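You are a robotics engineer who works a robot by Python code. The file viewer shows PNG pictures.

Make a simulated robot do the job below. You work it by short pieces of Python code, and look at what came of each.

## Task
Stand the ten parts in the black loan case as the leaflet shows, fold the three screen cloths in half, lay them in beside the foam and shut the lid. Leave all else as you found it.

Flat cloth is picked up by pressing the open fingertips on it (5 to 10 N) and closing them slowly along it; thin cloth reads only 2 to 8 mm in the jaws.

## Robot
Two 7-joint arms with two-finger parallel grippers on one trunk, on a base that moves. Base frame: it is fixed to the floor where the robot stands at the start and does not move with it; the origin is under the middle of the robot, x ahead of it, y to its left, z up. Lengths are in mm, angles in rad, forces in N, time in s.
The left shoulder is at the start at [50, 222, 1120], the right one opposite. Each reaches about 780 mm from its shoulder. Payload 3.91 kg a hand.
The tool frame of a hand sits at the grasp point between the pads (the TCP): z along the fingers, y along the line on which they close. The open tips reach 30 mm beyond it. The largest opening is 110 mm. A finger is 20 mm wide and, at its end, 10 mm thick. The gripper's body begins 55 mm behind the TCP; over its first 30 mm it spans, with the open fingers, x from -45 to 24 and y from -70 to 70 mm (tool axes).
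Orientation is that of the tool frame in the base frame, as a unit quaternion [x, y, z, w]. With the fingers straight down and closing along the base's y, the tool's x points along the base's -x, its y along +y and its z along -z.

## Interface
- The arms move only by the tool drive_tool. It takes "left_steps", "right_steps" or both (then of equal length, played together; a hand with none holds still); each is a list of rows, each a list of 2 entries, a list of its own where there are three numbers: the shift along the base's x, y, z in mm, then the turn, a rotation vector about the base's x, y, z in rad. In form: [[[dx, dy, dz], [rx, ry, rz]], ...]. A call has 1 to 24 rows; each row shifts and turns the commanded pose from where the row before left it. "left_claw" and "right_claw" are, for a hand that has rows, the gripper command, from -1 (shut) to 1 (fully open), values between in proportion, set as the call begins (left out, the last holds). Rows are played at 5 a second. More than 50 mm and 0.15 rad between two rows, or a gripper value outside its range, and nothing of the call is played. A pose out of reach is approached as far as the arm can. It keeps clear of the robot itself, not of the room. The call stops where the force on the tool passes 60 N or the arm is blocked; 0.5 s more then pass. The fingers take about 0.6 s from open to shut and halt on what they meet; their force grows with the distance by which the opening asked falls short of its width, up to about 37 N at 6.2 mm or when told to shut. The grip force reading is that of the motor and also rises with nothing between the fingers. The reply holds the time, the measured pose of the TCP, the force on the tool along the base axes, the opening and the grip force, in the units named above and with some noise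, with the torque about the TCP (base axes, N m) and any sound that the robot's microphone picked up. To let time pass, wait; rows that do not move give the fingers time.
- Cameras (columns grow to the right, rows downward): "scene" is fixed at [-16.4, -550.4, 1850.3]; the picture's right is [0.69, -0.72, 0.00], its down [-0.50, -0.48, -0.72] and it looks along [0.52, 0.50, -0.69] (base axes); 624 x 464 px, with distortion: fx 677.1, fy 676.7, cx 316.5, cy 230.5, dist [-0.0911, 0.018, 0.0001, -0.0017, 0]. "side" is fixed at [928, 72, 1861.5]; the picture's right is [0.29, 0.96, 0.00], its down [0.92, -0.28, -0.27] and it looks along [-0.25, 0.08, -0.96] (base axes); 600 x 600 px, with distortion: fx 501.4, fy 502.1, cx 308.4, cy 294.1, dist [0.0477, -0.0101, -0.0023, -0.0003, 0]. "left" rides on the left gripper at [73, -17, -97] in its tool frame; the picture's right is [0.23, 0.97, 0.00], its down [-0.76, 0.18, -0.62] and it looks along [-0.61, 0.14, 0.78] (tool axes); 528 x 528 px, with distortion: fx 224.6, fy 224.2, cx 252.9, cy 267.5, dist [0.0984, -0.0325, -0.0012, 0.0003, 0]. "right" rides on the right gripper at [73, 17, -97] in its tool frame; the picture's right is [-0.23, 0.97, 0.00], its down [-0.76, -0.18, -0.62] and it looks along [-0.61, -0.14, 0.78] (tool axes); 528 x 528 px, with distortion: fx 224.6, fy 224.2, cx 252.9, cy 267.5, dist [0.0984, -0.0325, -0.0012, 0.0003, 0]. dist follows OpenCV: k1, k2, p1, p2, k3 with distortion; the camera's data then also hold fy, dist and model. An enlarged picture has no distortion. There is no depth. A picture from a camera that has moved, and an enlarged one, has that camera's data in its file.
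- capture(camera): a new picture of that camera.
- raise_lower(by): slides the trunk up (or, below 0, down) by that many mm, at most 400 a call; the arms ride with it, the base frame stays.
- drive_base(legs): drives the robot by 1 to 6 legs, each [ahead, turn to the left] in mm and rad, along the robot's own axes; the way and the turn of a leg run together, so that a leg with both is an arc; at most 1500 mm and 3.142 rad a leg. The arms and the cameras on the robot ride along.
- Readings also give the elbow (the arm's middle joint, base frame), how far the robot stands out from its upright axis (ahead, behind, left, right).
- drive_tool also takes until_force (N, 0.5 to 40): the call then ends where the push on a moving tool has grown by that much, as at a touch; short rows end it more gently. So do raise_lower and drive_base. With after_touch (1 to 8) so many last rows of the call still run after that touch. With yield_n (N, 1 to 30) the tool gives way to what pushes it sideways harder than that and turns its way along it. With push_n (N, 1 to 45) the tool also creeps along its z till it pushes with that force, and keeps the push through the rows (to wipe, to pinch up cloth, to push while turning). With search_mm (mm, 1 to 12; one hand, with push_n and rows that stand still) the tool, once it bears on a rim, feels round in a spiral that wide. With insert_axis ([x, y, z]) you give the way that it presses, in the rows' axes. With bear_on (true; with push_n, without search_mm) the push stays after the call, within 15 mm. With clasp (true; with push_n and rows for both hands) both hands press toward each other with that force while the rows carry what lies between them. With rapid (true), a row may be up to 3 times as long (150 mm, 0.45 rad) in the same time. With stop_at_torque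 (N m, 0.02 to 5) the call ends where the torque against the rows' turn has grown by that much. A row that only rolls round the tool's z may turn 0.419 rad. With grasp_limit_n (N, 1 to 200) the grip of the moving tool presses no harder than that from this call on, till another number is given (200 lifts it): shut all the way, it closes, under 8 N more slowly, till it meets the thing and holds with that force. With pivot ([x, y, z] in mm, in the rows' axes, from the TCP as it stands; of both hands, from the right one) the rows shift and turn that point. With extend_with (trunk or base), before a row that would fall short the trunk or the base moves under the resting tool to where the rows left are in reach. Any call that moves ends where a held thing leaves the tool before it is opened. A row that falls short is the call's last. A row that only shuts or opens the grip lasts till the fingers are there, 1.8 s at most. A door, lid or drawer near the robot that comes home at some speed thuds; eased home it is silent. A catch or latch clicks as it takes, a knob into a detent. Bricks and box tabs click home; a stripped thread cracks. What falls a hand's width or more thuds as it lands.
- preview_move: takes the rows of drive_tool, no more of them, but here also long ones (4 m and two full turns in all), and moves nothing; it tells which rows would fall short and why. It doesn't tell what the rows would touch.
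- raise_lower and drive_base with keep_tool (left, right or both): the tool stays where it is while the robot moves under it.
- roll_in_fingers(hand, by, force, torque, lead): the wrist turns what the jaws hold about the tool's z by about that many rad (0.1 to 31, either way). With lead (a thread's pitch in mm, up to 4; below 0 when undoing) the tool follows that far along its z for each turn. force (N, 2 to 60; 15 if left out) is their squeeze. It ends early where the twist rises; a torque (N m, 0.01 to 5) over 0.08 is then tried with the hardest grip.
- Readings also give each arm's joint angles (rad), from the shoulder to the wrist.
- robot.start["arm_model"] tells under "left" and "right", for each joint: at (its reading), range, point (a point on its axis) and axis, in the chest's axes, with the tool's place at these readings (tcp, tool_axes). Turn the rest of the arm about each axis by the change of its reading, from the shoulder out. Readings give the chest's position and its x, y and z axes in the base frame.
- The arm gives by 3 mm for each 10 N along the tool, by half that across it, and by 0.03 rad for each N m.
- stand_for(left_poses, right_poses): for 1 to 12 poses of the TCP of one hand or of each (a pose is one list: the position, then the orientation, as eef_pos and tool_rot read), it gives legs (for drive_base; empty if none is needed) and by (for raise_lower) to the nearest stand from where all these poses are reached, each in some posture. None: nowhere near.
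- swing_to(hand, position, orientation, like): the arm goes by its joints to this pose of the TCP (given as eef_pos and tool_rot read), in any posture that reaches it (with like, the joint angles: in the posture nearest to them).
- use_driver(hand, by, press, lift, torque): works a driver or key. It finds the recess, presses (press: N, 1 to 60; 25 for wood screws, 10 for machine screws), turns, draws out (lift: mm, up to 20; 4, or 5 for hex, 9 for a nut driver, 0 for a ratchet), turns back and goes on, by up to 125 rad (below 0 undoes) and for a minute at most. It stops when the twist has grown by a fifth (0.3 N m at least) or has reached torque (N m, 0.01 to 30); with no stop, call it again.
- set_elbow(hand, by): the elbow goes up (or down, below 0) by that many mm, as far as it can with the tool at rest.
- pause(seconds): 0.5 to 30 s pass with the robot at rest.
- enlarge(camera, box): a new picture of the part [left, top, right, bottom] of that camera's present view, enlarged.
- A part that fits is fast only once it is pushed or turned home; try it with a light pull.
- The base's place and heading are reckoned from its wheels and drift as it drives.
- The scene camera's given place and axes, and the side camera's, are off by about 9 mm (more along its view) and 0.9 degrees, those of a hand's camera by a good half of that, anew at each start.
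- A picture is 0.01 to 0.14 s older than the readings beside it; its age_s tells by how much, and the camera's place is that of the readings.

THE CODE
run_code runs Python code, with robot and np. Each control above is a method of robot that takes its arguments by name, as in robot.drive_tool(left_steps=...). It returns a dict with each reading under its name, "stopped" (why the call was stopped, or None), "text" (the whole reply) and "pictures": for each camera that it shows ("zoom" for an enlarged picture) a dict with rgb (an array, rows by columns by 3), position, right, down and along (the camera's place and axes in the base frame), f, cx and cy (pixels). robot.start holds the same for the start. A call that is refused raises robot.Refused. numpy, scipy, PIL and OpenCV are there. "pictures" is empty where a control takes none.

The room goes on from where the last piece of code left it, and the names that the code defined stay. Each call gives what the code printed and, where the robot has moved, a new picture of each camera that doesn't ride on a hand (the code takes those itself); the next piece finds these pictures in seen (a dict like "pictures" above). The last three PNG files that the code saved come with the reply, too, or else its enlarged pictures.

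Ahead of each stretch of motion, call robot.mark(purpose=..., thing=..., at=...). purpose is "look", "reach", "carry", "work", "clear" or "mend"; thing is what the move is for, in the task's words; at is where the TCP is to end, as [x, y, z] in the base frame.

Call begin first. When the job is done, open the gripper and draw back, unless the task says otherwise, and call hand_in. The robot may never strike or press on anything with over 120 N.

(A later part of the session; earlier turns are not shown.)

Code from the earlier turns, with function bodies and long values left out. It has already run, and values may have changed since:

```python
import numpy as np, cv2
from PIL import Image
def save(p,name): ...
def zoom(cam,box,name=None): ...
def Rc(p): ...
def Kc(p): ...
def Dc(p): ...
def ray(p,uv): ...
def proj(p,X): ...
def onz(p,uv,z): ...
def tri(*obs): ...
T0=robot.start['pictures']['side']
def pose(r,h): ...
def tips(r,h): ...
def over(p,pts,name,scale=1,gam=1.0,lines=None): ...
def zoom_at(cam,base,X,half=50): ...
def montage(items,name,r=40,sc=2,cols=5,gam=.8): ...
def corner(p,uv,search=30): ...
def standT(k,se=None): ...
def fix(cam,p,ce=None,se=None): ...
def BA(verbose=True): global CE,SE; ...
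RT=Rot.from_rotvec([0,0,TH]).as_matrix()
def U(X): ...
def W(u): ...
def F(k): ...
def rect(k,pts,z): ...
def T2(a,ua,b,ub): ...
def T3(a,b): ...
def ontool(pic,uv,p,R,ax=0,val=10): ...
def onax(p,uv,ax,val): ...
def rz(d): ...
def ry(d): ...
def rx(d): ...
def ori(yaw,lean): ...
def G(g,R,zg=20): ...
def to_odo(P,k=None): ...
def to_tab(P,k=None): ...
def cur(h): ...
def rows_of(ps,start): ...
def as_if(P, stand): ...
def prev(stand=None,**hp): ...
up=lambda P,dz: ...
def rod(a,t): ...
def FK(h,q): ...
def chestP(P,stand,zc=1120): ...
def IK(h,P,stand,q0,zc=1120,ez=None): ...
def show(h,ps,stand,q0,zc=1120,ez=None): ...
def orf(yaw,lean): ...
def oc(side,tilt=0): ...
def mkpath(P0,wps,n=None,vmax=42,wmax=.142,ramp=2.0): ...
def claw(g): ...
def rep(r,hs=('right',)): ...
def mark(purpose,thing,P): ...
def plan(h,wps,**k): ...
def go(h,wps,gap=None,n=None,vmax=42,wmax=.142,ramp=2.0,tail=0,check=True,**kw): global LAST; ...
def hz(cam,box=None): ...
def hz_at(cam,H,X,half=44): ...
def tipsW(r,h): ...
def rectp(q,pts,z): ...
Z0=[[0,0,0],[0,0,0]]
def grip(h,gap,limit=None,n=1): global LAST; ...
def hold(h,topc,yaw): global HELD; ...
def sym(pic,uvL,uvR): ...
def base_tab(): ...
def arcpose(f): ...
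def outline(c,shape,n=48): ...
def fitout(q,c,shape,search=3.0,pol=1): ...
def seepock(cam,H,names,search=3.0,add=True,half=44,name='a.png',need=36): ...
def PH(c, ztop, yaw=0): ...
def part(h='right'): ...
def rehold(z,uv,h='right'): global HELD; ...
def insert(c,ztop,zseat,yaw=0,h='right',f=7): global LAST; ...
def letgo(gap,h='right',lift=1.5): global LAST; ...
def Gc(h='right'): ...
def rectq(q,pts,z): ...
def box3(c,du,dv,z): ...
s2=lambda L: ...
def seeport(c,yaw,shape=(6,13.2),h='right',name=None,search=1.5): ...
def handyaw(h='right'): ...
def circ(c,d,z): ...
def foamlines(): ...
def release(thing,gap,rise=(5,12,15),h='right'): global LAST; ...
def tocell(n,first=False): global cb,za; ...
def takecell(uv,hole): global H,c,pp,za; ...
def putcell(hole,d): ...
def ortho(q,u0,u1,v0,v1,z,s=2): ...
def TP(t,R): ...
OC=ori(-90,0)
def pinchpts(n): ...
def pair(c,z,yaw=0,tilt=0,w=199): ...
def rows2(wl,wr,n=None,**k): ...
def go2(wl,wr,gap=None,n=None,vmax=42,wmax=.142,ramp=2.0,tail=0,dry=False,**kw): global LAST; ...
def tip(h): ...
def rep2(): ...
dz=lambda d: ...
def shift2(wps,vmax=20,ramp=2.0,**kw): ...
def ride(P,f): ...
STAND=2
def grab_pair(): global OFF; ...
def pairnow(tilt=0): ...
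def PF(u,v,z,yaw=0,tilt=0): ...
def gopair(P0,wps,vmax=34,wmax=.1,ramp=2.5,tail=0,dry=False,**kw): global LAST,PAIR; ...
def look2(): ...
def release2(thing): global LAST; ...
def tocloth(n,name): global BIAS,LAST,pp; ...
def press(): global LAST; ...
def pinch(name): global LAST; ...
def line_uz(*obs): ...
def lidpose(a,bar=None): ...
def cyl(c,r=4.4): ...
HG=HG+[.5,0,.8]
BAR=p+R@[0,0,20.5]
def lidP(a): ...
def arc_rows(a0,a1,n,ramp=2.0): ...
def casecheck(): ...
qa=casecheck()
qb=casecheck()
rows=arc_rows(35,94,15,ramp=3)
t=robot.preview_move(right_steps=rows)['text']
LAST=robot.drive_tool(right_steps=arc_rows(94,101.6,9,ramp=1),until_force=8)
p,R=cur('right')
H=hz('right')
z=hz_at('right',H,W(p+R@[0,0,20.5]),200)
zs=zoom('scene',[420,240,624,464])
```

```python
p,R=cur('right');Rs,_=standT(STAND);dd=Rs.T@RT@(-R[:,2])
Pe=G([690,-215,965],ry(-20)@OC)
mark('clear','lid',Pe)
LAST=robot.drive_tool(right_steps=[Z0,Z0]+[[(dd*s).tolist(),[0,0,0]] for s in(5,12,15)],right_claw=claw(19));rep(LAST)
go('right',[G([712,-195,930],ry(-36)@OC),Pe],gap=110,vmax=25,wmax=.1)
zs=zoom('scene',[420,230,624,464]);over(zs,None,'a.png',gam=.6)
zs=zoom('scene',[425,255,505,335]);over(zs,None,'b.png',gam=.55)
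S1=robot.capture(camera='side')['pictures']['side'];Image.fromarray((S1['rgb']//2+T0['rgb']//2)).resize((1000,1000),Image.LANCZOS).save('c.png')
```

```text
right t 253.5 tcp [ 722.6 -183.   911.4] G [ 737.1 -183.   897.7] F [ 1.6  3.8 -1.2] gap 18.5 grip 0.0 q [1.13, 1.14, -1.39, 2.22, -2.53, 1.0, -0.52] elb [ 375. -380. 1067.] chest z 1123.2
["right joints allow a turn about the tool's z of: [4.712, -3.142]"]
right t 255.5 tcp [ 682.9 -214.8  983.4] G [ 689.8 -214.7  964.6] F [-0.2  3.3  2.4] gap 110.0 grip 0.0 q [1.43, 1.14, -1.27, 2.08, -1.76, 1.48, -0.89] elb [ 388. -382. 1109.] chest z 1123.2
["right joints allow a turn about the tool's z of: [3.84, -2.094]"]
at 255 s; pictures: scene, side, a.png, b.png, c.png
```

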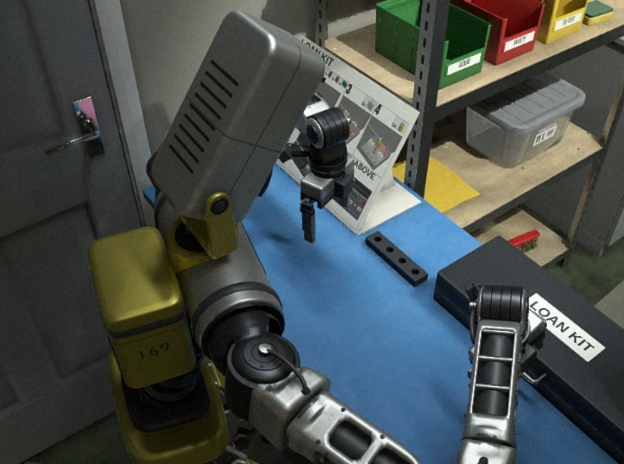

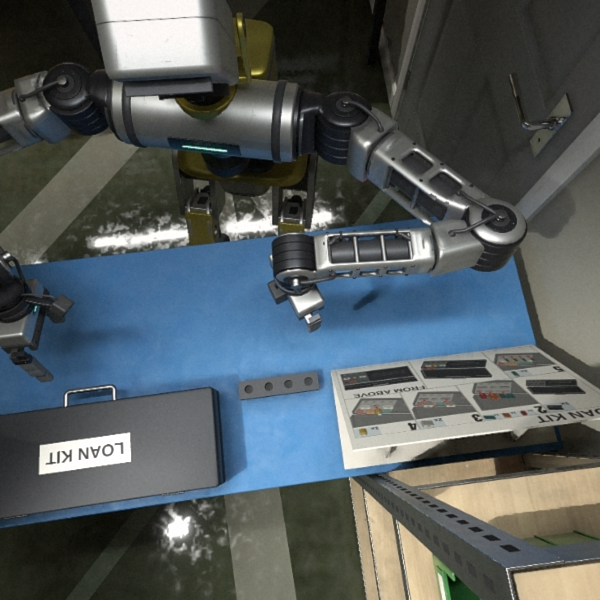

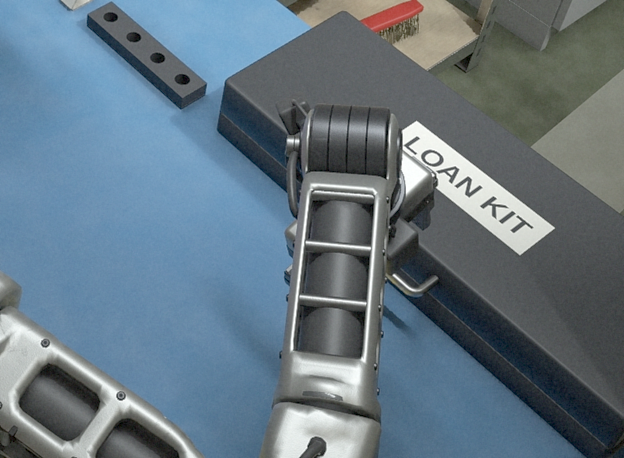

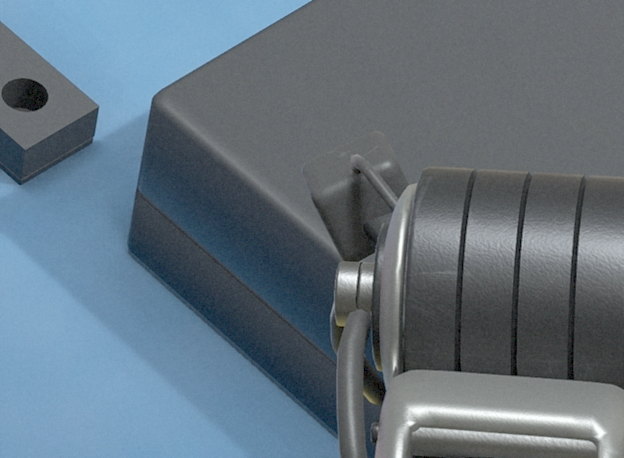

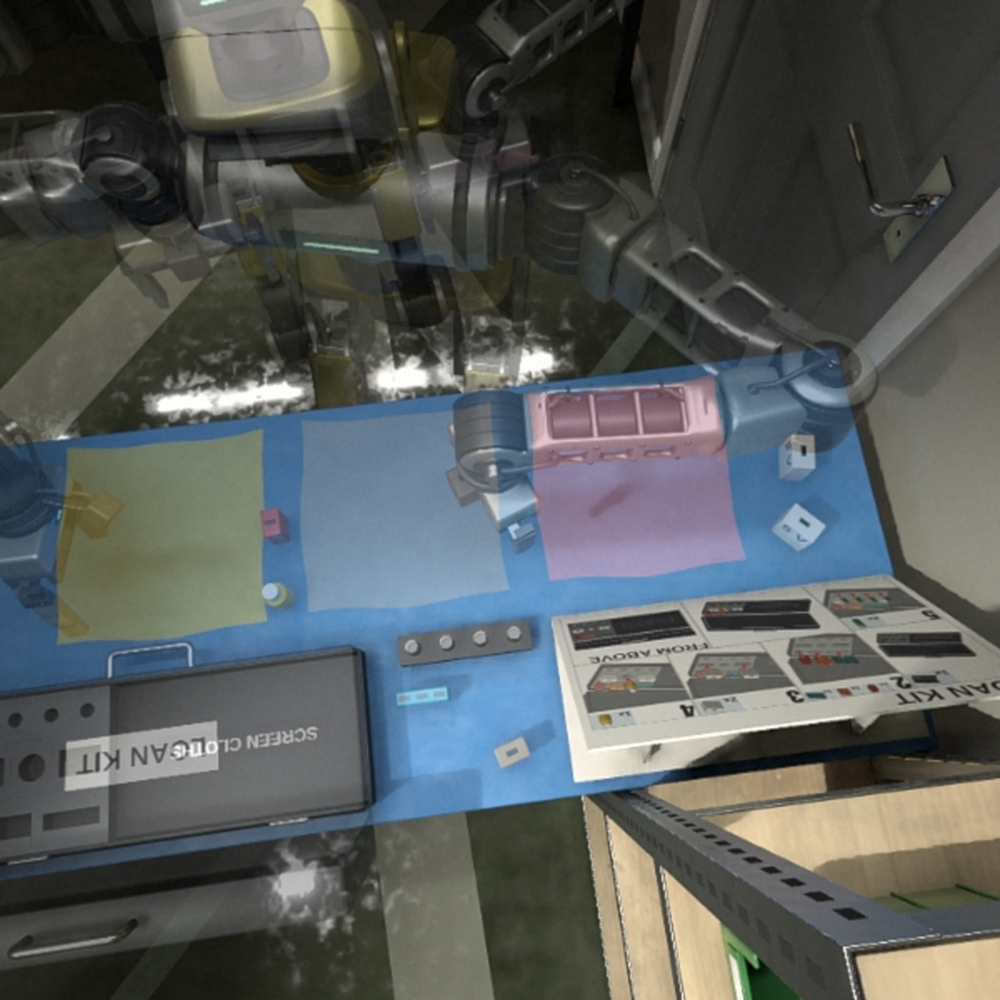

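Request:
hand_in()

```text
Handed in.
```

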